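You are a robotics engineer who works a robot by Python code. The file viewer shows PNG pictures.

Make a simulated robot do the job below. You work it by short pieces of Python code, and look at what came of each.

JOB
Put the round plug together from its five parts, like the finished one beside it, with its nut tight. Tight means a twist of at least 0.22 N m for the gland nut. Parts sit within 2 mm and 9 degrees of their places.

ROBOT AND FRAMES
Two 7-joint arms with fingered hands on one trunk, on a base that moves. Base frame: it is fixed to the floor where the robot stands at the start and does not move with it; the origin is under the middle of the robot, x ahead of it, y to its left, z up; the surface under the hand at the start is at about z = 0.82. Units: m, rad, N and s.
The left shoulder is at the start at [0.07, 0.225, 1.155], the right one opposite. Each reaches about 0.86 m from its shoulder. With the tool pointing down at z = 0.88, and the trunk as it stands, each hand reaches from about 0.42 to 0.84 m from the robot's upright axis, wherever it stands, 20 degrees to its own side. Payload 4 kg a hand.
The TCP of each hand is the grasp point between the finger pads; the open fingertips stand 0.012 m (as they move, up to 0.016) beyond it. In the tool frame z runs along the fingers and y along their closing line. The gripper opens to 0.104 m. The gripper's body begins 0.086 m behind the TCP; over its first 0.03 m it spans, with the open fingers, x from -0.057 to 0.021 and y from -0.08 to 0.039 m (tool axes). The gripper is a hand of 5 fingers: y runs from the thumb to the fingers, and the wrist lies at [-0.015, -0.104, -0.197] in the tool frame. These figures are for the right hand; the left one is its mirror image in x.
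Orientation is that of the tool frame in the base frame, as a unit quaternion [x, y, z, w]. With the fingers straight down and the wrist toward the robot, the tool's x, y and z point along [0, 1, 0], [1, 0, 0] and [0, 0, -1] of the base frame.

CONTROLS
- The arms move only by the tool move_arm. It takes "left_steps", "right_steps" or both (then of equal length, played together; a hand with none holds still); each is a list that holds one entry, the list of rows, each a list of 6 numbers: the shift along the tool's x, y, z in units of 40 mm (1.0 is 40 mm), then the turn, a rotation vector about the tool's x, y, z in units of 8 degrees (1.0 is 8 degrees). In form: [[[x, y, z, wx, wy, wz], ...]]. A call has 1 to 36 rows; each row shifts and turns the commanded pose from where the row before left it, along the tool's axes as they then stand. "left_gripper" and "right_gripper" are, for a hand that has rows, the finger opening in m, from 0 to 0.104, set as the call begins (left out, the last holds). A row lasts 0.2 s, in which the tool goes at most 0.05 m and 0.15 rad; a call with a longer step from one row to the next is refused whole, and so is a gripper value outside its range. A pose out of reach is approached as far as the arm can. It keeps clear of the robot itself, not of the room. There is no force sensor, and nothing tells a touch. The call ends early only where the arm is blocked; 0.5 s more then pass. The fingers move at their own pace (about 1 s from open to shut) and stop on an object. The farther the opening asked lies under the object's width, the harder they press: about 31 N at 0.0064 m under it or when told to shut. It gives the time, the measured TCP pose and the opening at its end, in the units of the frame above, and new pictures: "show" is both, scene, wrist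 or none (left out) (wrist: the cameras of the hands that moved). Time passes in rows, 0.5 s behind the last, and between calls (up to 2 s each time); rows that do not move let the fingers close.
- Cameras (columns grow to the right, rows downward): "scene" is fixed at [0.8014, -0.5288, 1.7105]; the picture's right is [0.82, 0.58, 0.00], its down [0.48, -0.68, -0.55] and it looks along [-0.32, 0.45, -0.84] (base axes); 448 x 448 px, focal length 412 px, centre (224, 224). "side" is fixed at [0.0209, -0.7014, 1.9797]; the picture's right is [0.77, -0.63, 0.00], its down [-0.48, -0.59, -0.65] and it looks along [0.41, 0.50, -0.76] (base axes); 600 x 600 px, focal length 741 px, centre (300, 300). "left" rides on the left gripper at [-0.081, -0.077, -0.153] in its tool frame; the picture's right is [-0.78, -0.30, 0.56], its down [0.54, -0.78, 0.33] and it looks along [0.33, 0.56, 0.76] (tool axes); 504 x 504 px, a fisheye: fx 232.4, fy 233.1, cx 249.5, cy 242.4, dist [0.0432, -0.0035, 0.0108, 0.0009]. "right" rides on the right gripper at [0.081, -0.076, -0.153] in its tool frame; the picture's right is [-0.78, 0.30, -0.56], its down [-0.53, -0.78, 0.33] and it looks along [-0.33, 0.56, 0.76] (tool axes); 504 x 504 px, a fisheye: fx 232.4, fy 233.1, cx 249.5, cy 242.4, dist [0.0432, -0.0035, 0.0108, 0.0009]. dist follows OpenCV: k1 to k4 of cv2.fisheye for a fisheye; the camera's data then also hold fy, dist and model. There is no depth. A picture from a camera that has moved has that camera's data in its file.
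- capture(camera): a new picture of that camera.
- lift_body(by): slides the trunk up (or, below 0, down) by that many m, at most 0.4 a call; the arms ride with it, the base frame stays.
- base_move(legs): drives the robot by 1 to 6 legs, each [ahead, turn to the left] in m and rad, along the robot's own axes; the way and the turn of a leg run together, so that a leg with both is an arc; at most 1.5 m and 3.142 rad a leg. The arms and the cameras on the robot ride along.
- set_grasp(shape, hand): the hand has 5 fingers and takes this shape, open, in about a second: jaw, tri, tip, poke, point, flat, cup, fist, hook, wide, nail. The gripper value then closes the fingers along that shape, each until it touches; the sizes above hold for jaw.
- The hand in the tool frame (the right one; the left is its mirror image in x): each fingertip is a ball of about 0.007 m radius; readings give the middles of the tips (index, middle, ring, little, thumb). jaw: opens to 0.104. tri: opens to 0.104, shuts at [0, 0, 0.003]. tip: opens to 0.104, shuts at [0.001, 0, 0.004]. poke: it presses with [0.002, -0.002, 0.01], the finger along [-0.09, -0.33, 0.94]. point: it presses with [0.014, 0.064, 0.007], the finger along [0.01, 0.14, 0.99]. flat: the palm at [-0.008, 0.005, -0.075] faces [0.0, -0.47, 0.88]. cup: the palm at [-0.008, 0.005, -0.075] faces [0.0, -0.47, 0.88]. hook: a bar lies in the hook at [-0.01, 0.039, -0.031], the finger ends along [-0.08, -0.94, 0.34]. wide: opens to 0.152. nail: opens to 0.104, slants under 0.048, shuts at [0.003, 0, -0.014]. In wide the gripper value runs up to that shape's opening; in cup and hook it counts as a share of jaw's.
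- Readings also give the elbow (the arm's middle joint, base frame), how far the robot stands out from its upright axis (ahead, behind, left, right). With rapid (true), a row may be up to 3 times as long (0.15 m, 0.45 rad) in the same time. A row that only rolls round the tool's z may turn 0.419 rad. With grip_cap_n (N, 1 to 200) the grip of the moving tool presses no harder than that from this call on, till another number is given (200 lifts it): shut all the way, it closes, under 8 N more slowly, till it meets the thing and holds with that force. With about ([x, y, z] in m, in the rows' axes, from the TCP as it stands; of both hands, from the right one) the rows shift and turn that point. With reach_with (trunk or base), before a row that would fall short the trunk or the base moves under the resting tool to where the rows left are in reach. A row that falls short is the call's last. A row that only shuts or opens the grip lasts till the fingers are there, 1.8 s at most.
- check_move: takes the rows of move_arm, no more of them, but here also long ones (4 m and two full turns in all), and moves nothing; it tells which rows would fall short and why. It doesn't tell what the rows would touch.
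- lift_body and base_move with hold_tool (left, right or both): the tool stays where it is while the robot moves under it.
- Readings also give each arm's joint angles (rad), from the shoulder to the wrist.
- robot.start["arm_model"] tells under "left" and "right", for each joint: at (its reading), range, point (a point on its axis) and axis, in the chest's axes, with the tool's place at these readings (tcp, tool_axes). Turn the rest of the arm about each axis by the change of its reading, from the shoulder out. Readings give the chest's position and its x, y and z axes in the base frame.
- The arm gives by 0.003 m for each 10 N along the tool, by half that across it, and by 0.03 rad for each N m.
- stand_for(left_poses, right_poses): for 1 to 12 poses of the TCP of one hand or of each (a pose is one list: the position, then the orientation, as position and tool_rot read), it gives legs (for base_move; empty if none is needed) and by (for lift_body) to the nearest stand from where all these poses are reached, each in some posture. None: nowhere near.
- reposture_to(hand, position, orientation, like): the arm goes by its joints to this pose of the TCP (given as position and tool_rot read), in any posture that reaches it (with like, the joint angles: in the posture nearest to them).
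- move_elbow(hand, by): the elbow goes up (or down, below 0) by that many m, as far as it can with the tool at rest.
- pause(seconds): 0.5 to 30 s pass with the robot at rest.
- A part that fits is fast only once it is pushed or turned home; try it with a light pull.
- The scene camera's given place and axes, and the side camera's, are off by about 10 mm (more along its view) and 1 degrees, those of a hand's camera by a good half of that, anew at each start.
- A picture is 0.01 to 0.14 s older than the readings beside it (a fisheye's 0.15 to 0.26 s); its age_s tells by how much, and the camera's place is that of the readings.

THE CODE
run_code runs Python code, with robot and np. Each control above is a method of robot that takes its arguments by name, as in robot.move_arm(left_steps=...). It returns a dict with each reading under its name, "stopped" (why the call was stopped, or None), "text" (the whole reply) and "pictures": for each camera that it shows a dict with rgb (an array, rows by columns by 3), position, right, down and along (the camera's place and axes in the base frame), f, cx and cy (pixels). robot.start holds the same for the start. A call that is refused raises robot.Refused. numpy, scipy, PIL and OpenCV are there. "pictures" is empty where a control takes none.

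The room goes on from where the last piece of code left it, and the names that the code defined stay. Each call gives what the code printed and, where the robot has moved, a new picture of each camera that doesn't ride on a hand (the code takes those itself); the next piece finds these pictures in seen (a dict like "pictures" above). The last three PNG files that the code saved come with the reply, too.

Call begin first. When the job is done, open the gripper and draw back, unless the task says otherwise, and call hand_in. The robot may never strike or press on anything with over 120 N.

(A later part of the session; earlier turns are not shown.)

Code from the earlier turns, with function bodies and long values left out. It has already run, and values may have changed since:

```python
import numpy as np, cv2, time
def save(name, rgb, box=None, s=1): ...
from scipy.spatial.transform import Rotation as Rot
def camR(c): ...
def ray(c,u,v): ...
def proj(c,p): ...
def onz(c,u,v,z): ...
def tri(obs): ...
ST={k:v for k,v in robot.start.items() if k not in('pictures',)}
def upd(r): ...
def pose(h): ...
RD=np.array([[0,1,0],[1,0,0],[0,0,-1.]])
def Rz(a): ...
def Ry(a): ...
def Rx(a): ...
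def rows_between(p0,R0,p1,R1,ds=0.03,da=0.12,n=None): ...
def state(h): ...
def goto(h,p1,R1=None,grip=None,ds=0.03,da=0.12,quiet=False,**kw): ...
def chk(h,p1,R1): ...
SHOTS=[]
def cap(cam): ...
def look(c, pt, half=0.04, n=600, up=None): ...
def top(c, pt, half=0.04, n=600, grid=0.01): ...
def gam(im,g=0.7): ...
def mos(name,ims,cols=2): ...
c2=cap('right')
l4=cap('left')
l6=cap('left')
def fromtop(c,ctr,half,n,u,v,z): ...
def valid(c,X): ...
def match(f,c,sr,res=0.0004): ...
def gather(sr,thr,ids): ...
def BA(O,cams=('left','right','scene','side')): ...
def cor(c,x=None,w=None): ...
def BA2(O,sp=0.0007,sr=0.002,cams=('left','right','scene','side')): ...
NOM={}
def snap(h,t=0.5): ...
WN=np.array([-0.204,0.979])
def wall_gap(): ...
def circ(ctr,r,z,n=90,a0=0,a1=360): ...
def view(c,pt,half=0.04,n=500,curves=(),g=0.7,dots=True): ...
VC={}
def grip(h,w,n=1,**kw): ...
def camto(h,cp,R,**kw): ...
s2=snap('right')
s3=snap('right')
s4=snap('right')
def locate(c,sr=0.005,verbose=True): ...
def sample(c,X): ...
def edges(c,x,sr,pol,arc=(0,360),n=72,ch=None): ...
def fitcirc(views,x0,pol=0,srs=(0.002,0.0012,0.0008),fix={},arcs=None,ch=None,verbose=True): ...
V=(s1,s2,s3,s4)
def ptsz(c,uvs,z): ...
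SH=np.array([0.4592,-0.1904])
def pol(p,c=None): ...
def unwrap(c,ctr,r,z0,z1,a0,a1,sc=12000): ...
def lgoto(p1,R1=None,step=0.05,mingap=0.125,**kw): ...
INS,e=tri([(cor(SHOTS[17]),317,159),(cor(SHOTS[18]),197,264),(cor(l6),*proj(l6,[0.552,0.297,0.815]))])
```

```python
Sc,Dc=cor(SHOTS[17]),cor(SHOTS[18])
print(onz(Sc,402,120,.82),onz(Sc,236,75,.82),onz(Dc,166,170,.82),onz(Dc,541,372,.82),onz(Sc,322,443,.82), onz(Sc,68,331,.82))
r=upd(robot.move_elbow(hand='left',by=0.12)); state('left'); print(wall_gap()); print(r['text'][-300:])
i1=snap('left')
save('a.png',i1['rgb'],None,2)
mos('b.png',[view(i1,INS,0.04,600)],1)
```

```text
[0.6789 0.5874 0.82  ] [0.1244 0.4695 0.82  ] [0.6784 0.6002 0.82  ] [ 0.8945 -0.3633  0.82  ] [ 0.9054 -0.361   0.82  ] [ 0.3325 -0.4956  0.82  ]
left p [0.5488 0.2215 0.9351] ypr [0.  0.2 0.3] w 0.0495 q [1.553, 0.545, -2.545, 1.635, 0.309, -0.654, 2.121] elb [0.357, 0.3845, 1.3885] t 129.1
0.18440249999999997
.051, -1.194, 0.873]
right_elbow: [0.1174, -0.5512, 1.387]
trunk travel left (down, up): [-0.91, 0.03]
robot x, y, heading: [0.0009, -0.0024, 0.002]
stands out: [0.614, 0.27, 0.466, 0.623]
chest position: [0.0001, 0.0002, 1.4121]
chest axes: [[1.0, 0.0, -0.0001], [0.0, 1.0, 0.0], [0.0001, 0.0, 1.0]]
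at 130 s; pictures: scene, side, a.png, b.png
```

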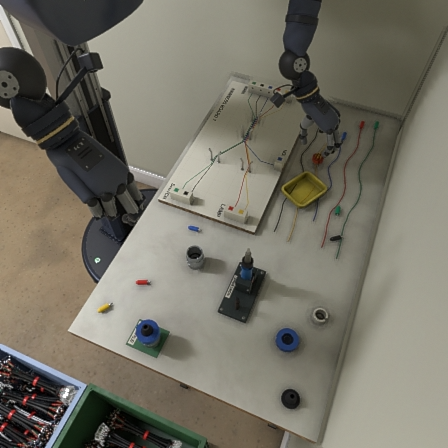

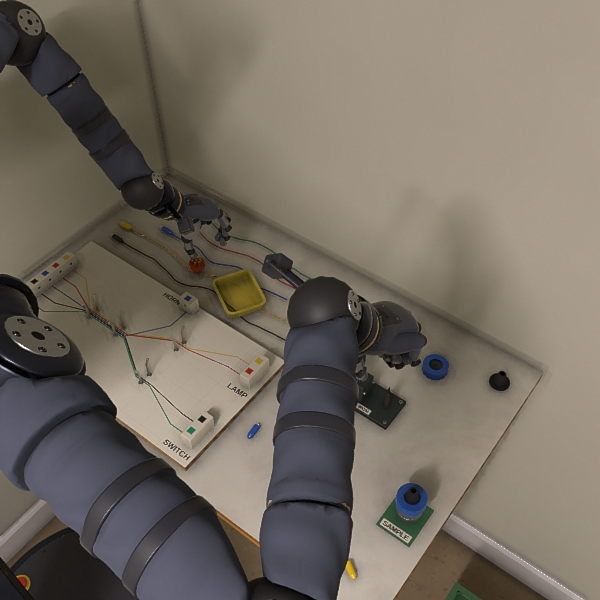

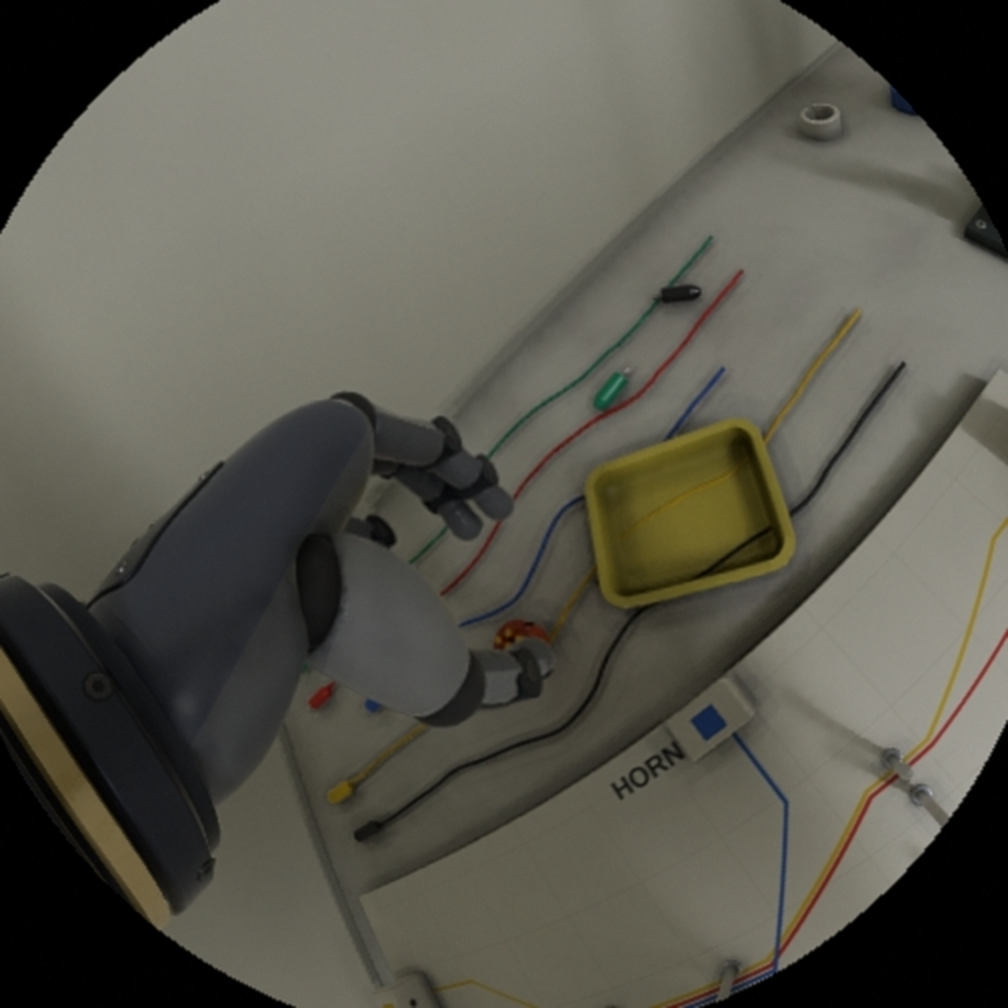

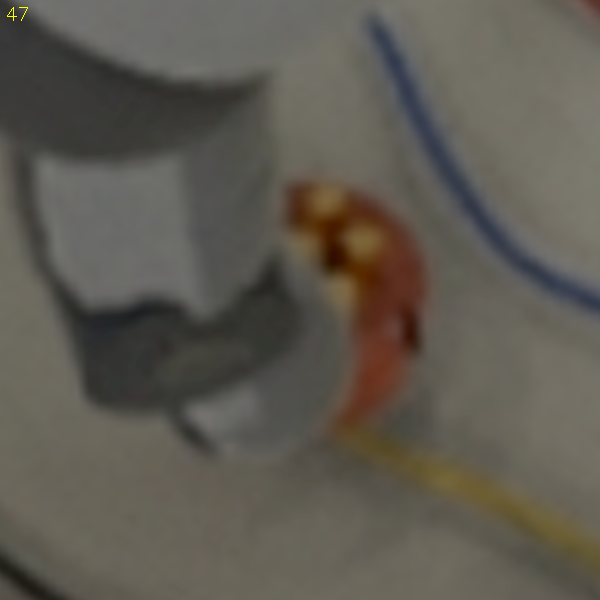

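```python
def wall_gap(): return 0.44-WN@np.array(ST['left_elbow'][:2])
lgoto([0.60,0.27,0.90],RD,step=0.03,mingap=0.095)
lgoto([0.62,0.28,0.86],RD,step=0.03,mingap=0.095)
i2=locate(snap('left'))
mos('b.png',[view(i2,INS,0.04,600)],1)
```

```text
gaps [0.127, 0.116, 0.117]
left p [0.5985 0.2678 0.8999] ypr [-0.2  0.   0.2] w 0.0495 q [1.361, 0.6, -2.353, 1.307, 0.387, -0.45, 1.848] elb [0.341, 0.4005, 1.3412] t 131.9
gaps [0.129, 0.134]
left p [0.6217 0.2787 0.8606] ypr [ 0.4 -0.1 -0.4] w 0.0495 q [1.194, 0.538, -2.232, 1.038, 0.443, -0.333, 1.721] elb [0.3369, 0.3825, 1.2959] t 133.2
loc 48 3 [-0.4  0.5 -0.6  1.3  1.3  0.6] res 0.1
at 134 s; pictures: scene, side, b.png
```

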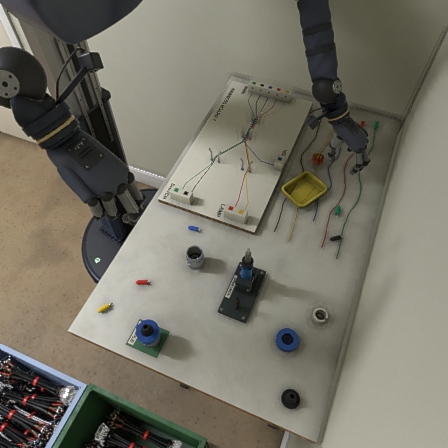

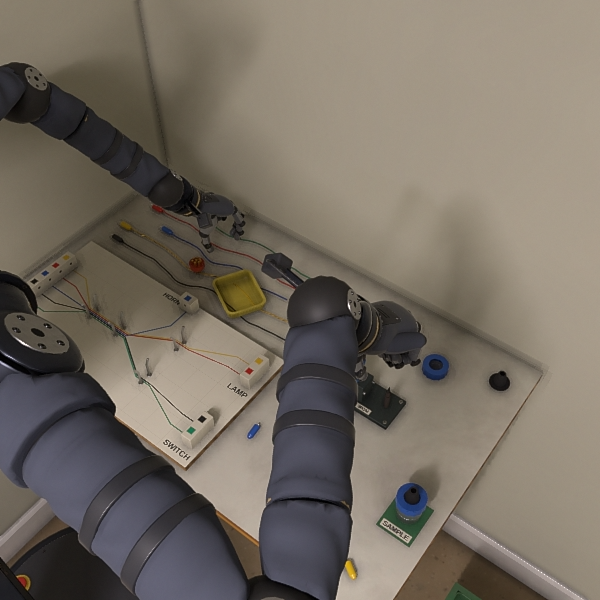

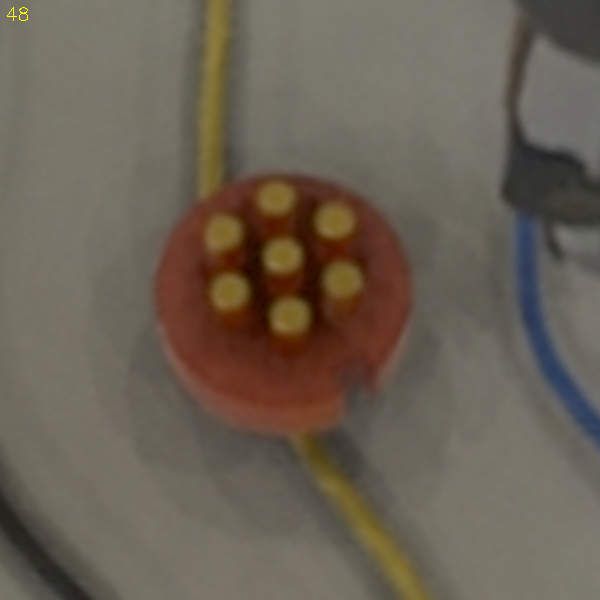

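```python
lgoto([0.625,0.345,0.855],RD,step=0.025,mingap=0.095); i3=locate(snap('left'))
lgoto([0.57,0.345,0.85],RD,step=0.025,mingap=0.095); i4=locate(snap('left'))
lgoto([0.53,0.335,0.85],Rz(15)@RD,step=0.025,mingap=0.095); i5=locate(snap('left'))
mos('b.png',[view(c,INS,0.03,600) for c in (i2,i3,i4,i5)],2)
```

```text
gaps [0.13, 0.127, 0.126]
left p [0.6251 0.3453 0.8549] ypr [-0.2  0.2 -0. ] w 0.0495 q [1.18, 0.567, -2.297, 0.885, 0.522, -0.15, 1.649] elb [0.3303, 0.3899, 1.2938] t 135.8
few features 0
halt [0.104, 0.087]
left p [0.5896 0.3438 0.8515] ypr [0.5 0.1 0.1] w 0.0494 q [1.112, 0.7, -2.112, 1.077, 0.339, -0.283, 1.655] elb [0.3034, 0.4239, 1.2914] t 137.8
Traceback (most recent call last):
  File "code22", line 3, in <module>
    lgoto([0.57,0.345,0.85],RD,step=0.025,mingap=0.095); i4=locate(snap('left'))
    ~~~~~^^^^^^^^^^^^^^^^^^^^^^^^^^^^^^^^^^^^^^^^^^^^^^
  File "code19", line 8, in lgoto
    if r['stopped'] or (gs[-1]<mingap and (len(gs)<2 or gs[-1]<gs[-2]) and i<n): print('halt',gs); state('left'); raise RuntimeError('gap')
                                                                                                                  ^^^^^^^^^^^^^^^^^^^^^^^^^
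RuntimeError: gap
at 138 s; pictures: scene, side
```

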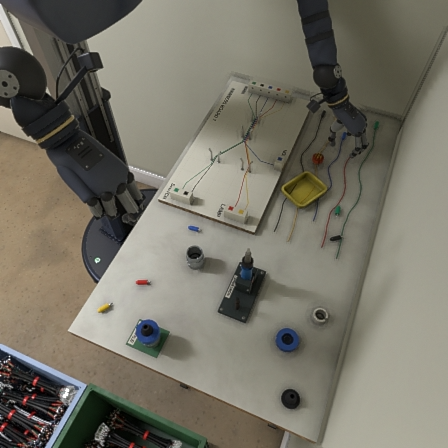

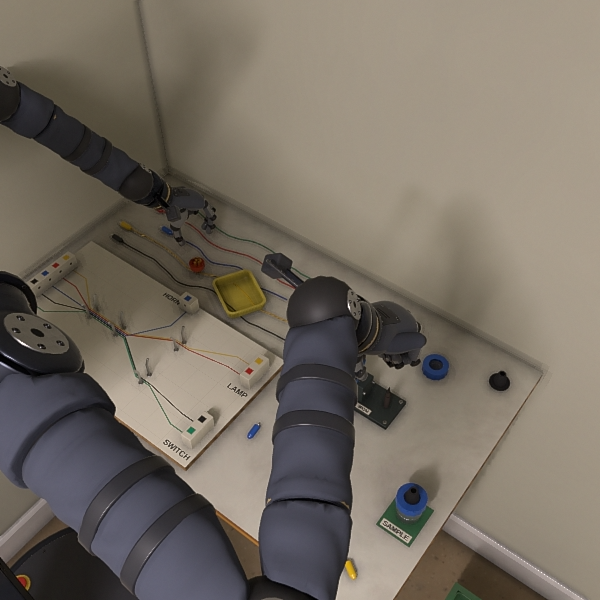

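```python
def lgoto(p1,R1=None,step=0.025,mingap=0.085,lift=0.112,**kw):
    p0,R0=pose('left'); p1=np.array(p1,float); R1=R0 if R1 is None else R1
    rv=Rot.from_matrix(R0.T@R1).as_rotvec()
    n=max(1,int(np.ceil(np.linalg.norm(p1-p0)/step)),int(np.ceil(np.linalg.norm(rv)/0.12))); gs=[]
    for i in range(1,n+1):
        if wall_gap()<lift:
            upd(robot.move_elbow(hand='left',by=0.1)); gs.append('up%.3f'%wall_gap())
            if wall_gap()<mingap: print('halt',gs); state('left'); raise RuntimeError('gap')
        r=goto('left',p0+(p1-p0)*i/n,R0@Rot.from_rotvec(rv*i/n).as_matrix(),quiet=True,**kw); gs.append(round(float(wall_gap()),3))
        if r['stopped']: print('halt',gs); state('left'); raise RuntimeError('stop')
    print('gaps',gs); state('left')
i4=locate(snap('left'))
lgoto([0.58,0.31,0.87],RD); 
lgoto([0.57,0.26,0.89],RD); 
lgoto([0.55,0.27,0.89],RD,grip=0.10); i5=locate(snap('left'))
mos('b.png',[view(c,INS,0.03,600) for c in (i2,i3,i4,i5)],2)
```

```text
few features 1
gaps ['up0.118', 0.115, 0.12]
left p [0.5816 0.3094 0.8688] ypr [-0.1  0.1  0.1] w 0.0494 q [1.346, 0.59, -2.512, 1.237, 0.108, -0.36, 2.204] elb [0.3421, 0.3982, 1.3364] t 140.9
gaps [0.12, 0.115, 0.111]
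left p [0.5697 0.2621 0.8902] ypr [-0.1  0.1  0.1] w 0.0494 q [1.346, 0.623, -2.367, 1.401, 0.271, -0.525, 1.958] elb [0.3358, 0.4059, 1.3398] t 142.9
gaps ['up0.133', 0.109]
left p [0.5504 0.2677 0.8901] ypr [ 0.5 -0.2 -0.3] w 0.0947 q [1.374, 0.634, -2.447, 1.464, 0.159, -0.552, 2.114] elb [0.3351, 0.4083, 1.3507] t 144.6
loc 51 7 [ 0.2 -1.  -0.7 -0.2  0.4  2.4] res 0.39
at 145 s; pictures: scene, side, b.png
```

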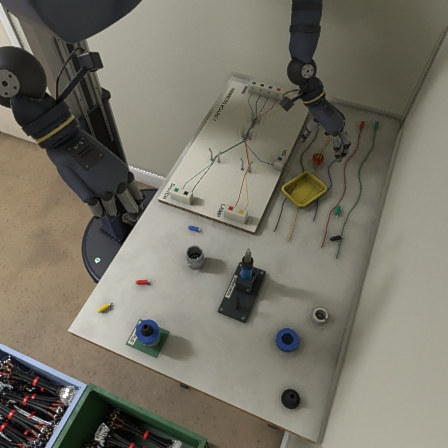

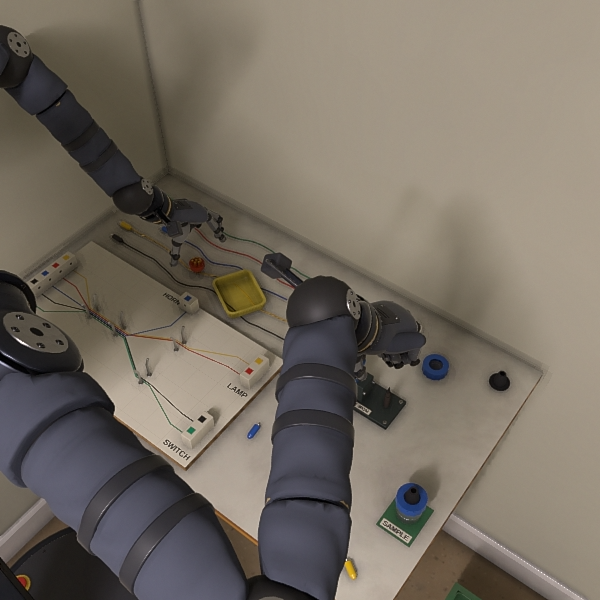

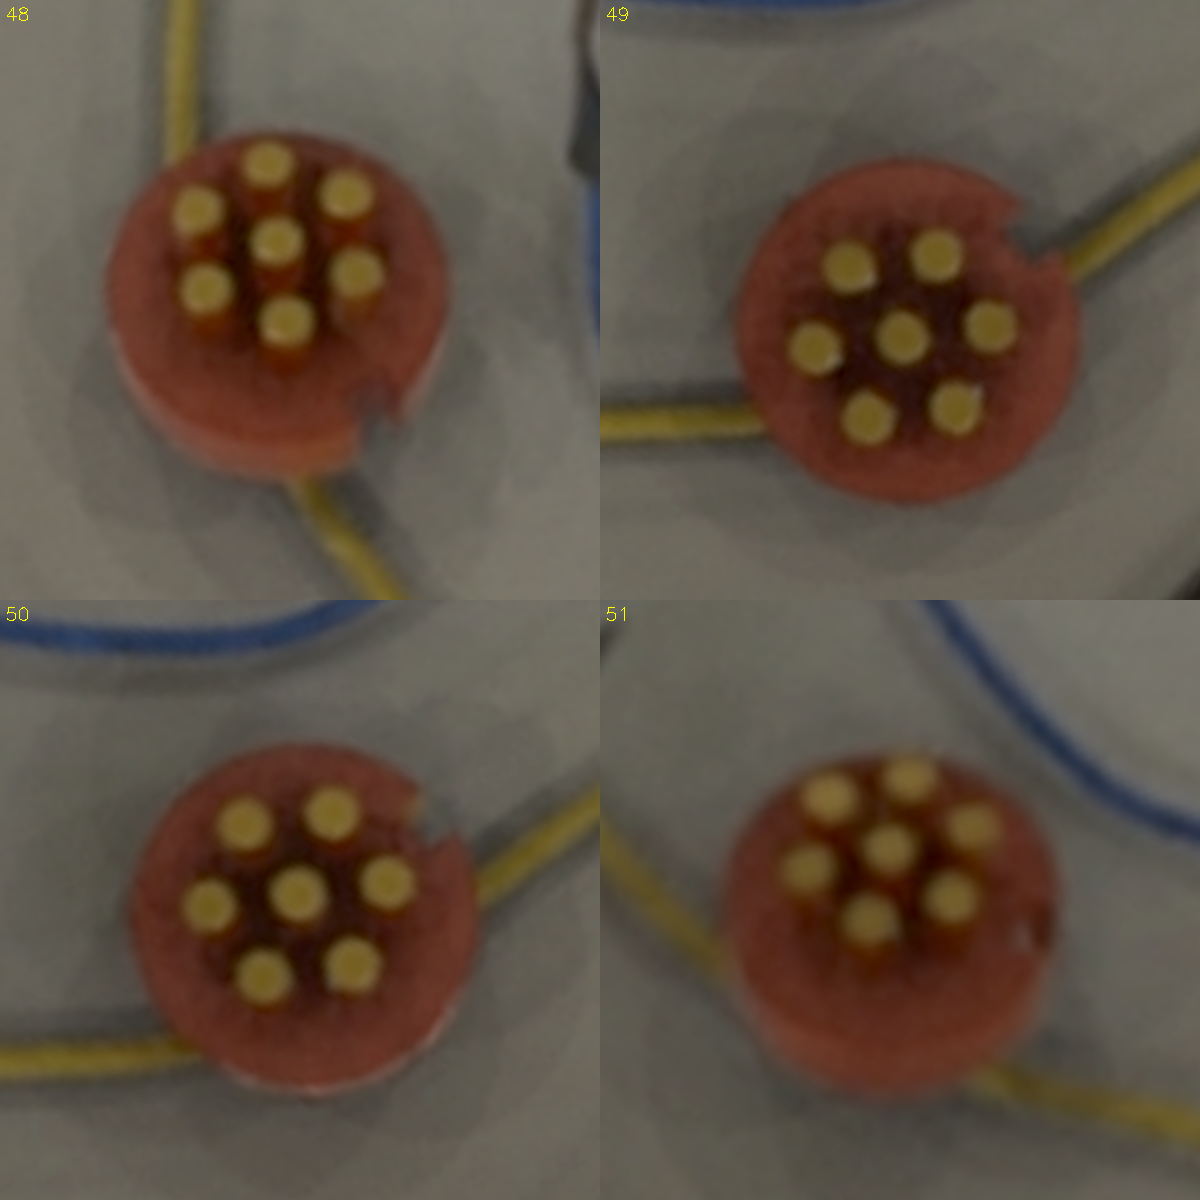

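```python
posts={48:[(277,242),(357,273),(346,194),(268,163),(198,211),(207,288),(287,321)],
49:[(902,337),(937,256),(850,267),(815,348),(868,418),(956,407),(990,326)],
50:[(299,894),(331,813),(244,824),(210,906),(265,976),(354,965),(387,883)],
51:[(889,848),(972,828),(911,777),(829,797),(809,869),(870,918),(952,898)]}
off={48:(0,0),49:(600,0),50:(0,600),51:(600,600)}
PP=[]
for k in range(7):
    p,e=tri([(VC[i],posts[i][k][0]-off[i][0],posts[i][k][1]-off[i][1]) for i in posts]); PP.append(p); print(p,pol(p,PP[0]),e)
PP=np.array(PP)
VI=(i2,i3,i4,i5)
red=(-1,1,0)
t1=fitcirc((i3,i4),[*PP[0,:2],0.842,0.016],ch=red,fix={0:PP[:,0].mean(),1:PP[:,1].mean()})
t2=fitcirc((i2,i5,i4),[*PP[0,:2],0.842,0.016],ch=red,arcs=[(0,180),(-40,130),(-70,110)],fix={0:PP[:,0].mean(),1:PP[:,1].mean()})
t3=fitcirc((i2,i5),[*PP[0,:2],0.830,0.016],ch=red,arcs=[(200,290),(170,280)],fix={0:PP[:,0].mean(),1:PP[:,1].mean(),3:t2[3]})
mos('b.png',[view(c,INS,0.03,600,[circ(t2,t2[3],t2[2]),circ(t3,t3[3],t3[2])]) for c in (i2,i3,l4,i5)],2)
save('a.png',gam(seen['side']['rgb']),(175,242,220,287),16)
```

```text
[0.5455 0.2758 0.8527] r 0.0 ang 0.0 z 0.8527 [[-3.2, 3.2], [-0.3, -5.2], [2.0, 1.9], [-2.8, -4.0]]
[0.5529 0.2727 0.8526] r 8.1 ang -22.6 z 0.8526 [[-2.8, 3.7], [-1.2, -5.9], [3.8, 2.8], [-3.9, -4.8]]
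[0.5519 0.2806 0.853 ] r 8.0 ang 36.8 z 0.8530 [[-2.5, 3.8], [-1.5, -5.8], [4.3, 2.7], [-4.2, -5.0]]
[0.5445 0.2838 0.8529] r 8.0 ang 97.2 z 0.8529 [[-3.5, 4.1], [-1.0, -5.3], [3.1, 1.2], [-4.0, -4.7]]
[0.5381 0.2789 0.8527] r 8.0 ang 157.7 z 0.8527 [[-3.0, 3.4], [0.4, -5.4], [2.3, 0.7], [-4.8, -4.1]]
[0.5391 0.2709 0.8531] r 8.0 ang -142.2 z 0.8531 [[-4.1, 3.2], [-0.2, -4.6], [1.7, -0.8], [-3.9, -3.0]]
[0.5465 0.2679 0.8529] r 8.0 ang -82.8 z 0.8529 [[-3.7, 3.1], [-0.5, -4.9], [1.9, 0.7], [-3.1, -3.3]]
circle mm [545.05 275.8  845.25  16.56] res [0.11, 0.15]
circle mm [545.49 276.15 841.92  17.13] res [0.2, 0.19, 0.11]
circle mm [545.29 275.8  829.65  15.23] res [0.11, 0.1]
at 145 s; pictures: b.png, a.png
```

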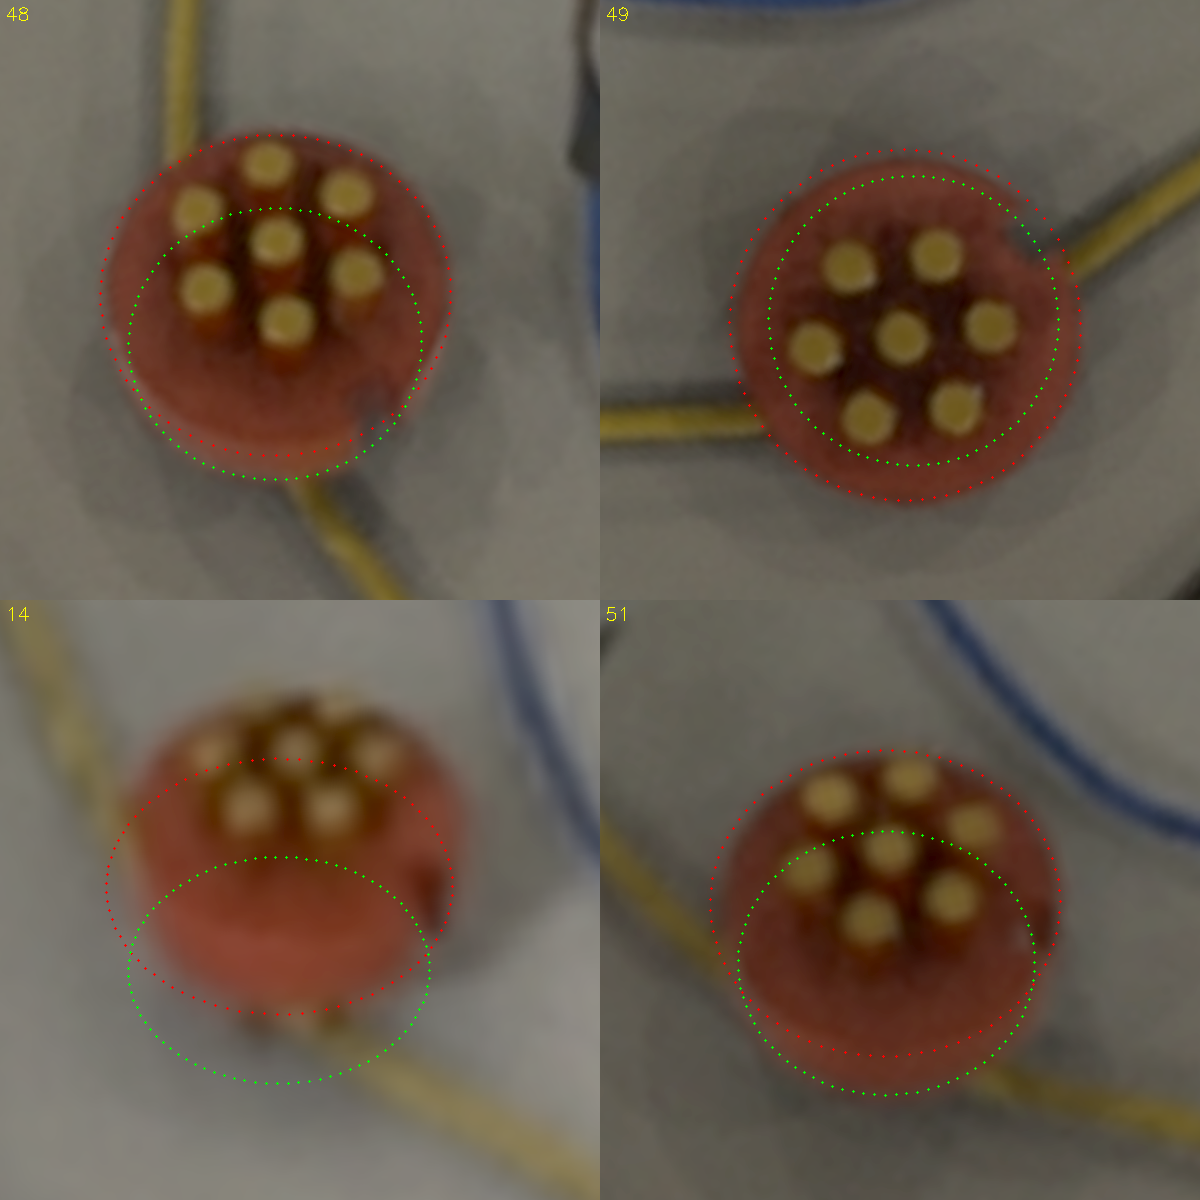

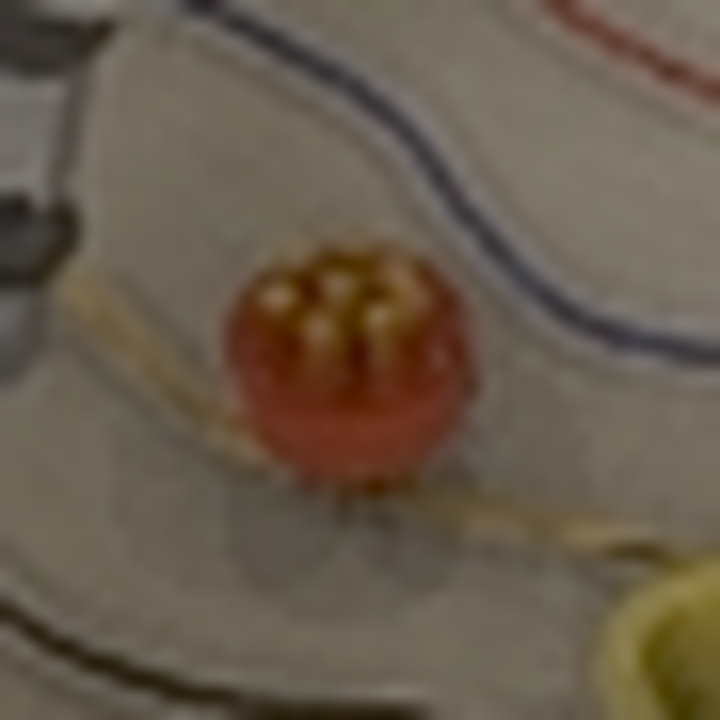

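```python
INS=np.array([0.5454,0.2758,0.844])
lgoto([0.5454,0.2758,0.875],Rz(-3)@RD,grip=0.055,step=0.015)
i6=locate(snap('left'))
def tcp_from(c):
    t,Rn=NOM[c['name']]; Rw=Rot.from_rotvec(c.get('w',np.zeros(6))[3:]).as_matrix(); R=Rw@camR(c)@Rn.T
    R=Rot.from_matrix(R).as_matrix()
    return np.array(c['position'])+c.get('w',np.zeros(6))[:3]-R@t,R
def ypr(R): return Rot.from_matrix(R@RD.T).as_euler('ZYX',degrees=True).round(2)
def tipsw(c):
    p,R=tcp_from(c); return p+c['tips']@R.T
print(tcp_from(i6)[0],ypr(tcp_from(i6)[1]),ST['left_fingertips'])
mos('b.png',[view(i6,[*INS[:2],0.855],0.05,900,[circ(INS,0.0165,0.844),tipsw(i6)])],1)
```

```text
gaps ['up0.118', 0.116, 0.109]
left p [0.5452 0.2757 0.8753] ypr [-3.2  0.2 -0.2] w 0.0545 q [1.351, 0.635, -2.468, 1.422, 0.066, -0.483, 2.154] elb [0.3333, 0.4071, 1.3411] t 147.9
loc 52 6 [-0.  -0.  -0.2  0.6  0.2  2.3] res 0.55
[0.5457 0.2758 0.8738] [-3.1   0.13 -0.2 ] [[-0.0085, 0.0339, 0.0033], [0.0093, 0.0342, 0.004], [0.0248, -0.006, -0.0551], [0.0365, -0.0086, -0.0618], [0.0003, -0.0347, 0.0034]]
at 148 s; pictures: scene, side, b.png
```

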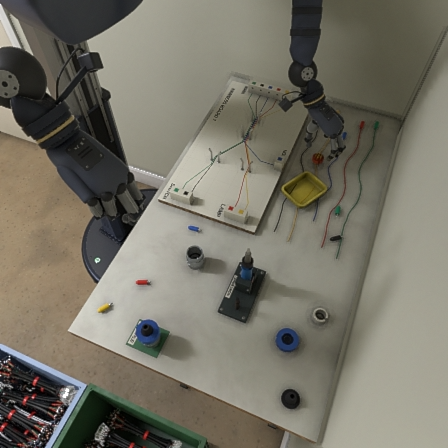

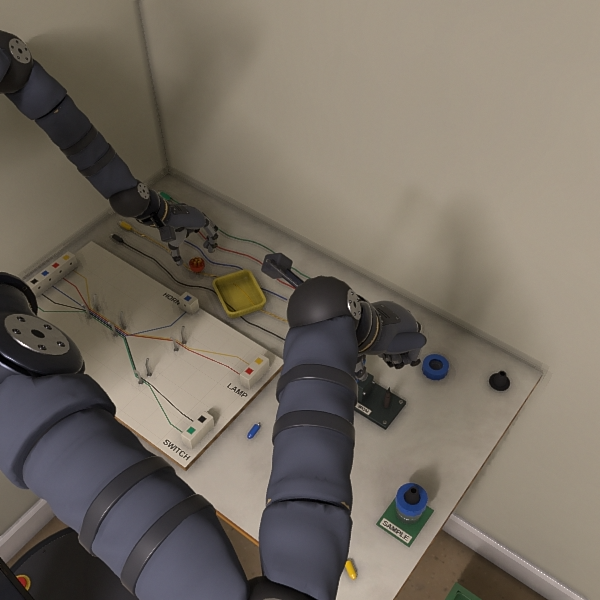

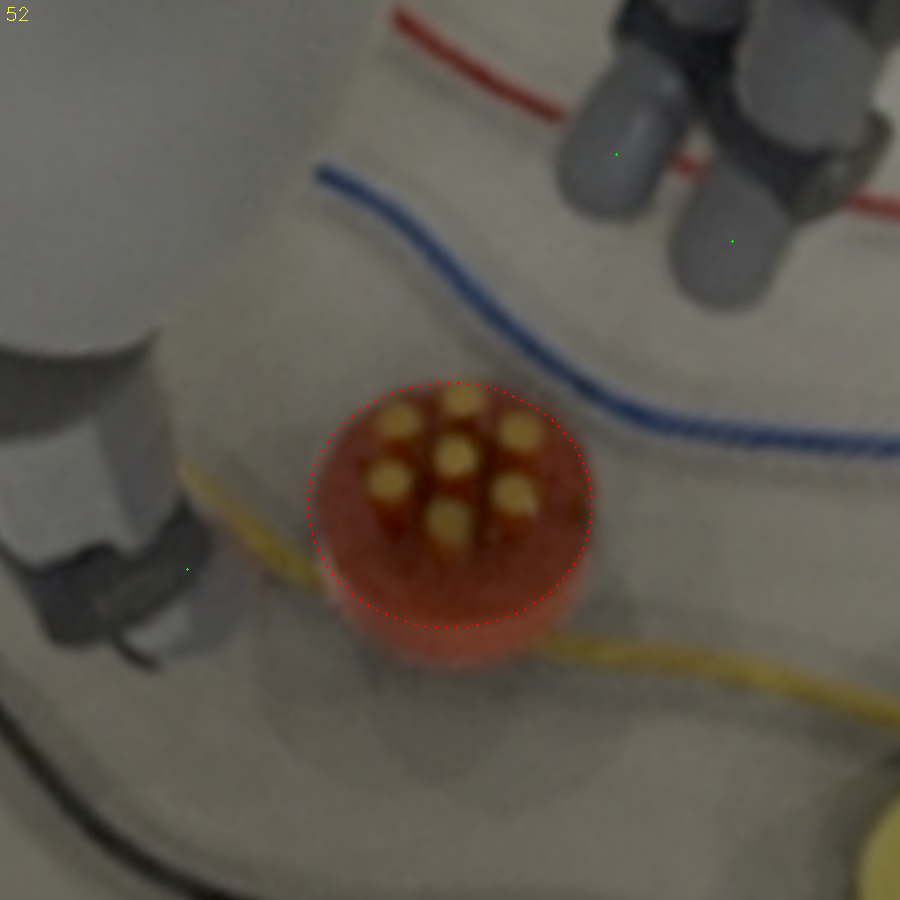

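```python
def rel(h,dp,dR=None,ds=0.01,da=0.1,grip=None,quiet=False,n=None,**kw):
    p0,R0=pose(h); R1=R0 if dR is None else dR@R0
    rows=rows_between(p0,R0,p0+np.array(dp,float),R1,ds,da,n)
    for i in range(0,len(rows),36):
        a={h+'_steps':[rows[i:i+36]]}
        if grip is not None: a[h+'_gripper']=grip
        r=upd(robot.move_arm(**a,**kw))
        if r['stopped']: break
    if not quiet: state(h)
    return r
rel('left',[0,0,-0.029],grip=0.046); print(wall_gap())
i7=locate(snap('left')); print(tcp_from(i7)[0],ypr(tcp_from(i7)[1]),ST['left_fingertips'])
mos('b.png',[view(i7,[*INS[:2],0.845],0.04,800,[circ(INS,0.0165,0.8448),tipsw(i7)])],1)
```

```text
left p [0.5447 0.2748 0.8464] ypr [-3.2  0.2 -0.2] w 0.0469 q [1.213, 0.634, -2.34, 1.311, 0.049, -0.456, 2.082] elb [0.321, 0.4094, 1.3077] t 149.4
0.10468140000000004
loc 53 5 [-0.9 -0.5 -0.4  0.3  2.2  1.2] res 0.36
[0.5455 0.276  0.8456] [-3.05  0.15 -0.16] [[-0.0099, 0.0301, 0.0034], [0.009, 0.0299, 0.0045], [0.0248, -0.006, -0.0551], [0.0365, -0.0086, -0.0618], [-0.0001, -0.0319, 0.003]]
at 150 s; pictures: scene, side, b.png
```

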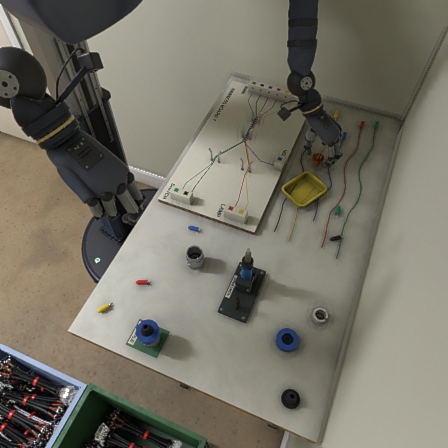

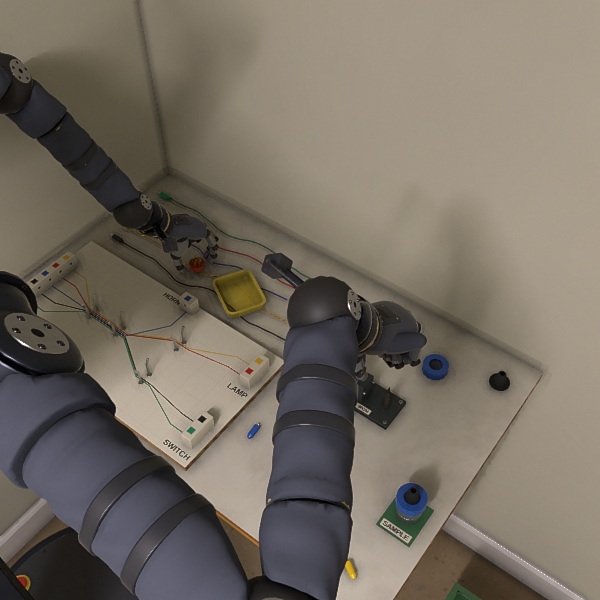

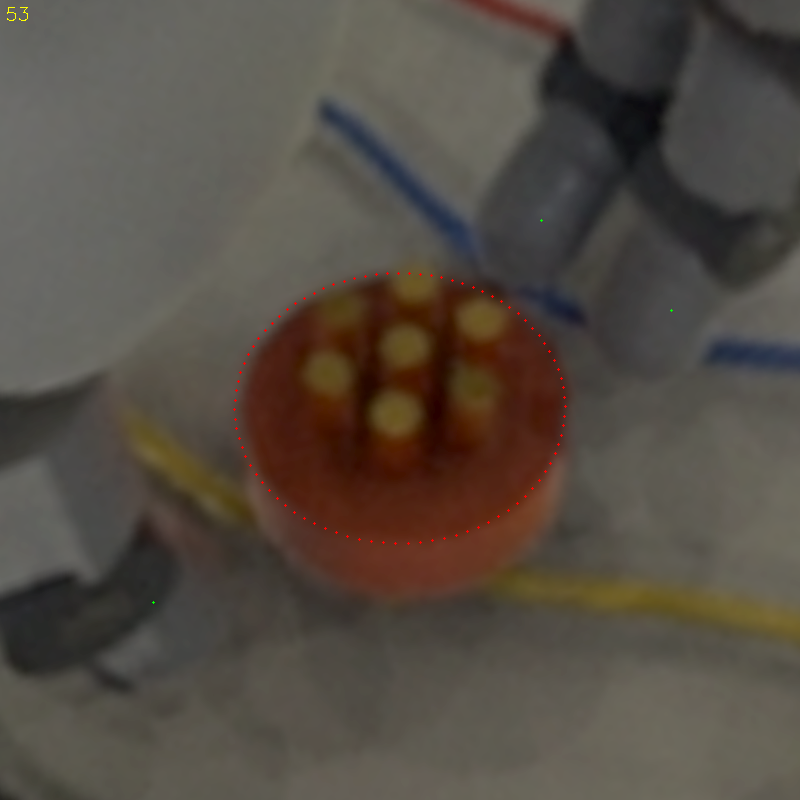

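```python
grip('left',0.0,grip_cap_n=7); grip('left',0.0,n=3); state('left'); print(ST['left_fingertips'])
i8=locate(snap('left')); print(tcp_from(i8)[0],ypr(tcp_from(i8)[1]))
mos('b.png',[view(i8,[*INS[:2],0.845],0.04,800,[circ(INS,0.0165,0.8448),tipsw(i8)])],1)
```

```text
left p [0.5447 0.2749 0.8464] ypr [-3.1  0.1 -0.1] w 0.027 q [1.213, 0.634, -2.34, 1.311, 0.047, -0.457, 2.084] elb [0.321, 0.4094, 1.3077] t 152.3
[[-0.0095, 0.0183, 0.0039], [0.0089, 0.0183, 0.0032], [0.0246, -0.0061, -0.0633], [0.036, -0.0066, -0.069], [0.0014, -0.0239, 0.0031]]
loc 54 5 [-0.6 -0.3 -0.6  0.6  2.4  1.5] res 0.43
[0.5456 0.2761 0.8457] [-3.05  0.17 -0.15]
at 153 s; pictures: scene, side, b.png
```

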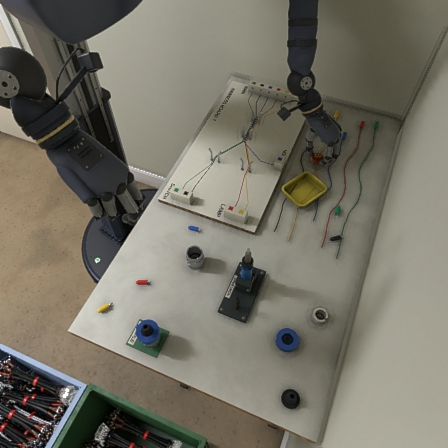

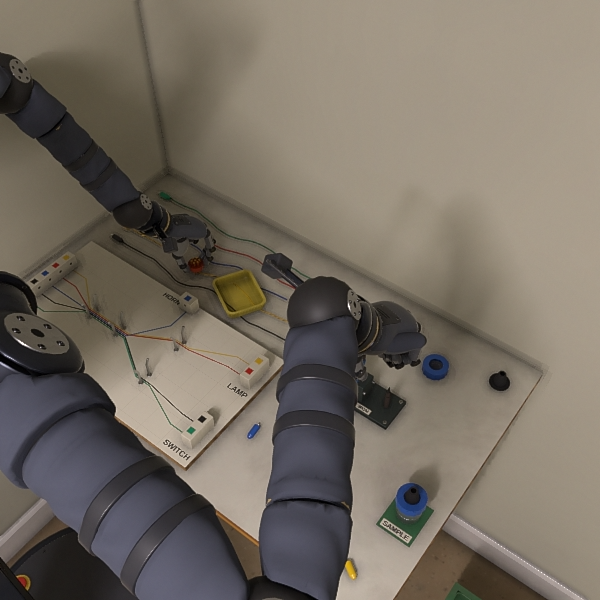

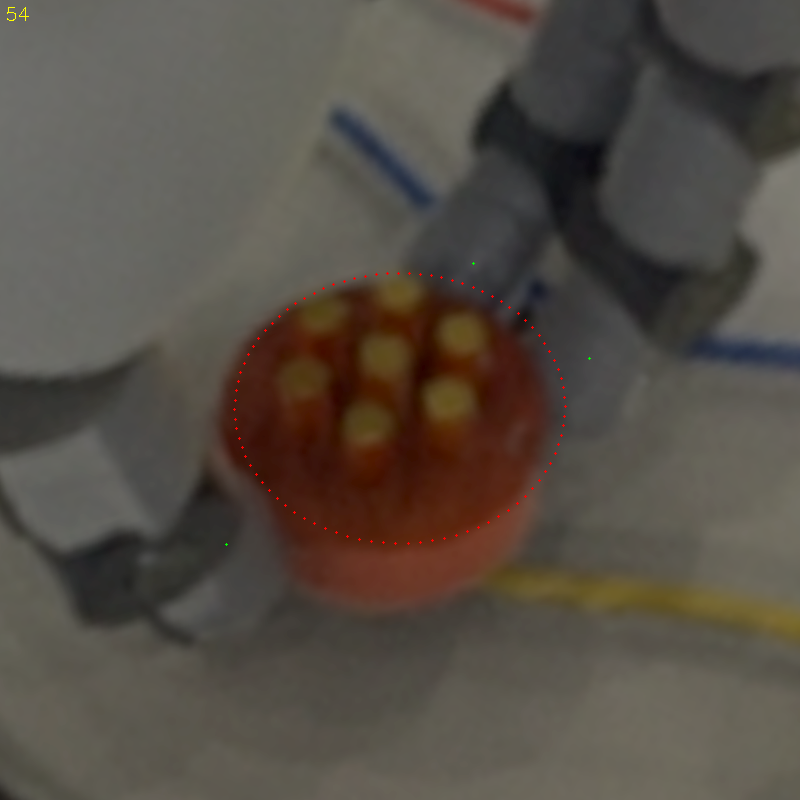

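```python
rel('left',[0,-0.002,0.016],ds=0.006); print(wall_gap())
lgoto([0.55,0.25,0.905],Rz(-3)@RD,step=0.02)
lgoto([0.53,0.10,0.94],Rz(-3)@RD,step=0.04)
i9=locate(snap('left')); p,R=tcp_from(i9); print(ST['left_fingertips'])
mos('b.png',[view(i9,p,0.04,800,[tipsw(i9)])],1)
```

```text
left p [0.5448 0.2752 0.862 ] ypr [-3.1  0.1 -0.1] w 0.0259 q [1.229, 0.679, -2.295, 1.372, 0.106, -0.48, 1.979] elb [0.3171, 0.4181, 1.3136] t 154.5
0.09536849999999997
gaps ['up0.114', 0.11, 'up0.121', 0.12, 0.116]
left p [0.5502 0.2519 0.9046] ypr [-3.1  0.1  0.4] w 0.0259 q [1.433, 0.611, -2.482, 1.513, 0.188, -0.548, 2.075] elb [0.3437, 0.4022, 1.3627] t 158.3
gaps [0.12, 0.117, 0.139, 0.159]
left p [0.5304 0.1    0.9404] ypr [-2.8  0.2 -0. ] w 0.0237 q [1.281, 0.478, -2.089, 1.649, 0.405, -0.949, 1.782] elb [0.3581, 0.362, 1.3195] t 161.7
loc 55 14 [ 0.3 -0.3  0.4  0.   0.3 -2.4] res 0.18
[[-0.009, 0.0181, 0.0046], [0.0087, 0.0197, 0.0042], [0.0255, -0.0035, -0.0657], [0.0369, -0.0054, -0.0711], [0.0011, -0.0225, 0.0027]]
at 162 s; pictures: scene, side, b.png
```

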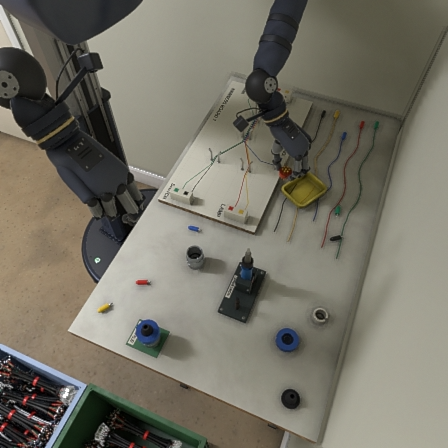

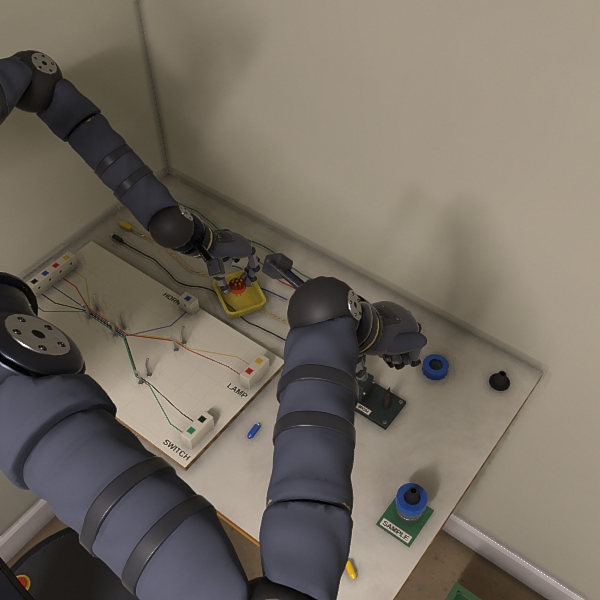

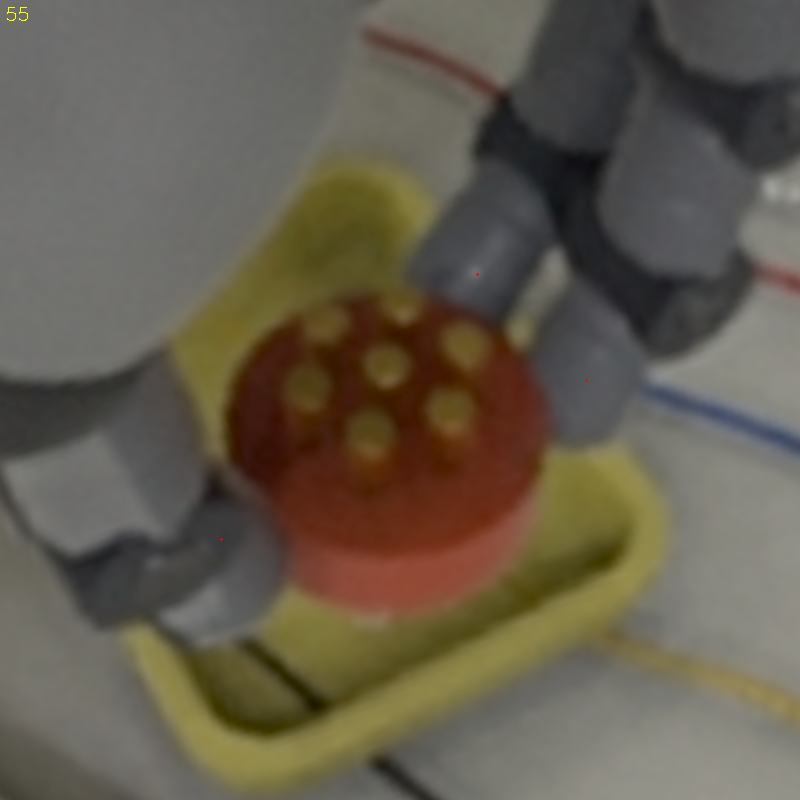

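```python
goto('right',[0.42,-0.45,1.23],RD,quiet=True)
lgoto([0.47,-0.05,0.99],Rz(5)@RD,step=0.06)
r=upd(robot.lift_body(by=-0.2,hold_tool='left')); state('left'); state('right'); print(wall_gap(),ST['chest position'])
print(chk('left',[0.459,-0.19,0.90],Rz(24)@RD))
RS=Rz(-10)@Ry(-60)@RD
print(chk('right',[0.47,-0.32,0.97],RS))
```

```text
gaps [0.194, 0.234, 0.279]
left p [ 0.4688 -0.0488  0.99  ] ypr [ 5.1  0.  -0.3] w 0.0247 q [1.26, 0.117, -1.958, 1.684, 0.552, -1.403, 1.965] elb [0.3813, 0.2438, 1.3015] t 166.2
left p [ 0.4693 -0.0493  0.9901] ypr [ 5.1  0.2 -0.3] w 0.0251 q [1.587, 0.183, -1.67, 1.93, 0.929, -1.646, 1.843] elb [0.3989, 0.2624, 1.217] t 169.8
right p [ 0.4203 -0.4507  1.0303] ypr [-0.1  0.1  0.1] w 0.0314 q [0.73, 1.887, -0.852, 2.14, 1.435, -0.768, 0.475] elb [0.0205, -0.5426, 1.291] t 169.8
0.264486 [0.0008, -0.0002, 1.215]
every row is in reach
left fingertips at the last pose, as now bent (base frame): [[0.48, -0.19, 0.896], [0.474, -0.173, 0.896], [0.446, -0.168, 0.966], [0.439, -0.158, 0.971], [0.438, -0.198, 0.897]]
every row is in reach
right fingertips at the last pose, as now bent (base frame): [[0.485, -0.313, 0.988], [0.482, -0.33, 0.988], [0.414, -0.335, 0.992], [0.406, -0.346, 0.994], [0.46, -0.318, 0.949]]
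at 170 s; pictures: scene, side
```

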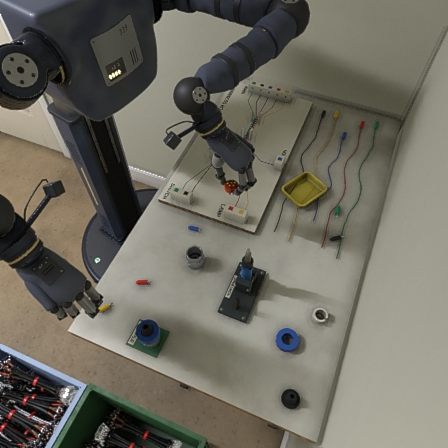

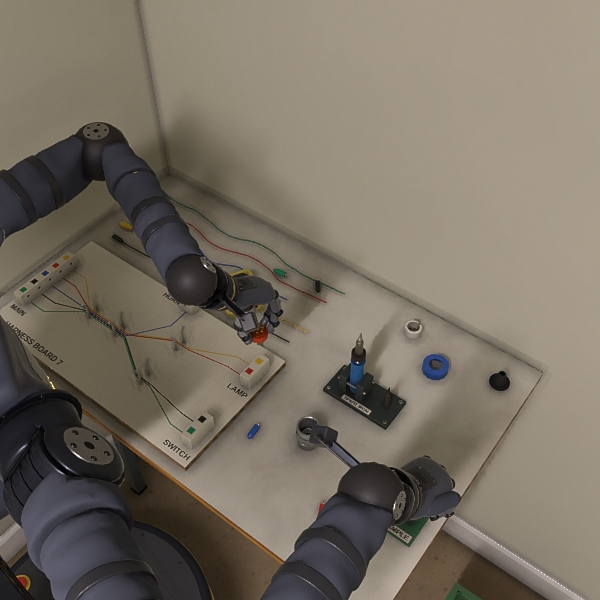

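```python
goto('right',[0.46,-0.33,1.02],RS)
goto('right',[0.46,-0.305,0.925],RS,ds=0.02)
v1=locate(snap('right'))
save('a.png',v1['rgb'],None,2)
mos('b.png',[view(v1,[*SH,0.85],0.04,800,[circ(SH,0.02,0.872),circ(SH,0.02,0.8205)])],1)
```

```text
err mm [-0.2  1.1  1.3] deg [ 0.01 -0.2  -0.11]
right p [ 0.4598 -0.3289  1.0213] ypr [-10.2 -60.2   0.1] w 0.0314 q [0.974, 1.445, -1.829, 2.424, -0.963, -1.429, 2.056] elb [0.1145, -0.5482, 1.1775] t 172.2
err mm [-1.3  1.2 -1.1] deg [-0.07 -0.26 -0.15]
right p [ 0.4587 -0.3038  0.9239] ypr [-10.1 -60.3  -0. ] w 0.0314 q [0.81, 1.178, -1.899, 2.168, -1.093, -1.6, 2.147] elb [0.1709, -0.5216, 1.1127] t 173.7
loc 56 4 [-0.   0.2  0.  -0.5  0.4  1. ] res 0.27
at 174 s; pictures: scene, side, a.png, b.png
```

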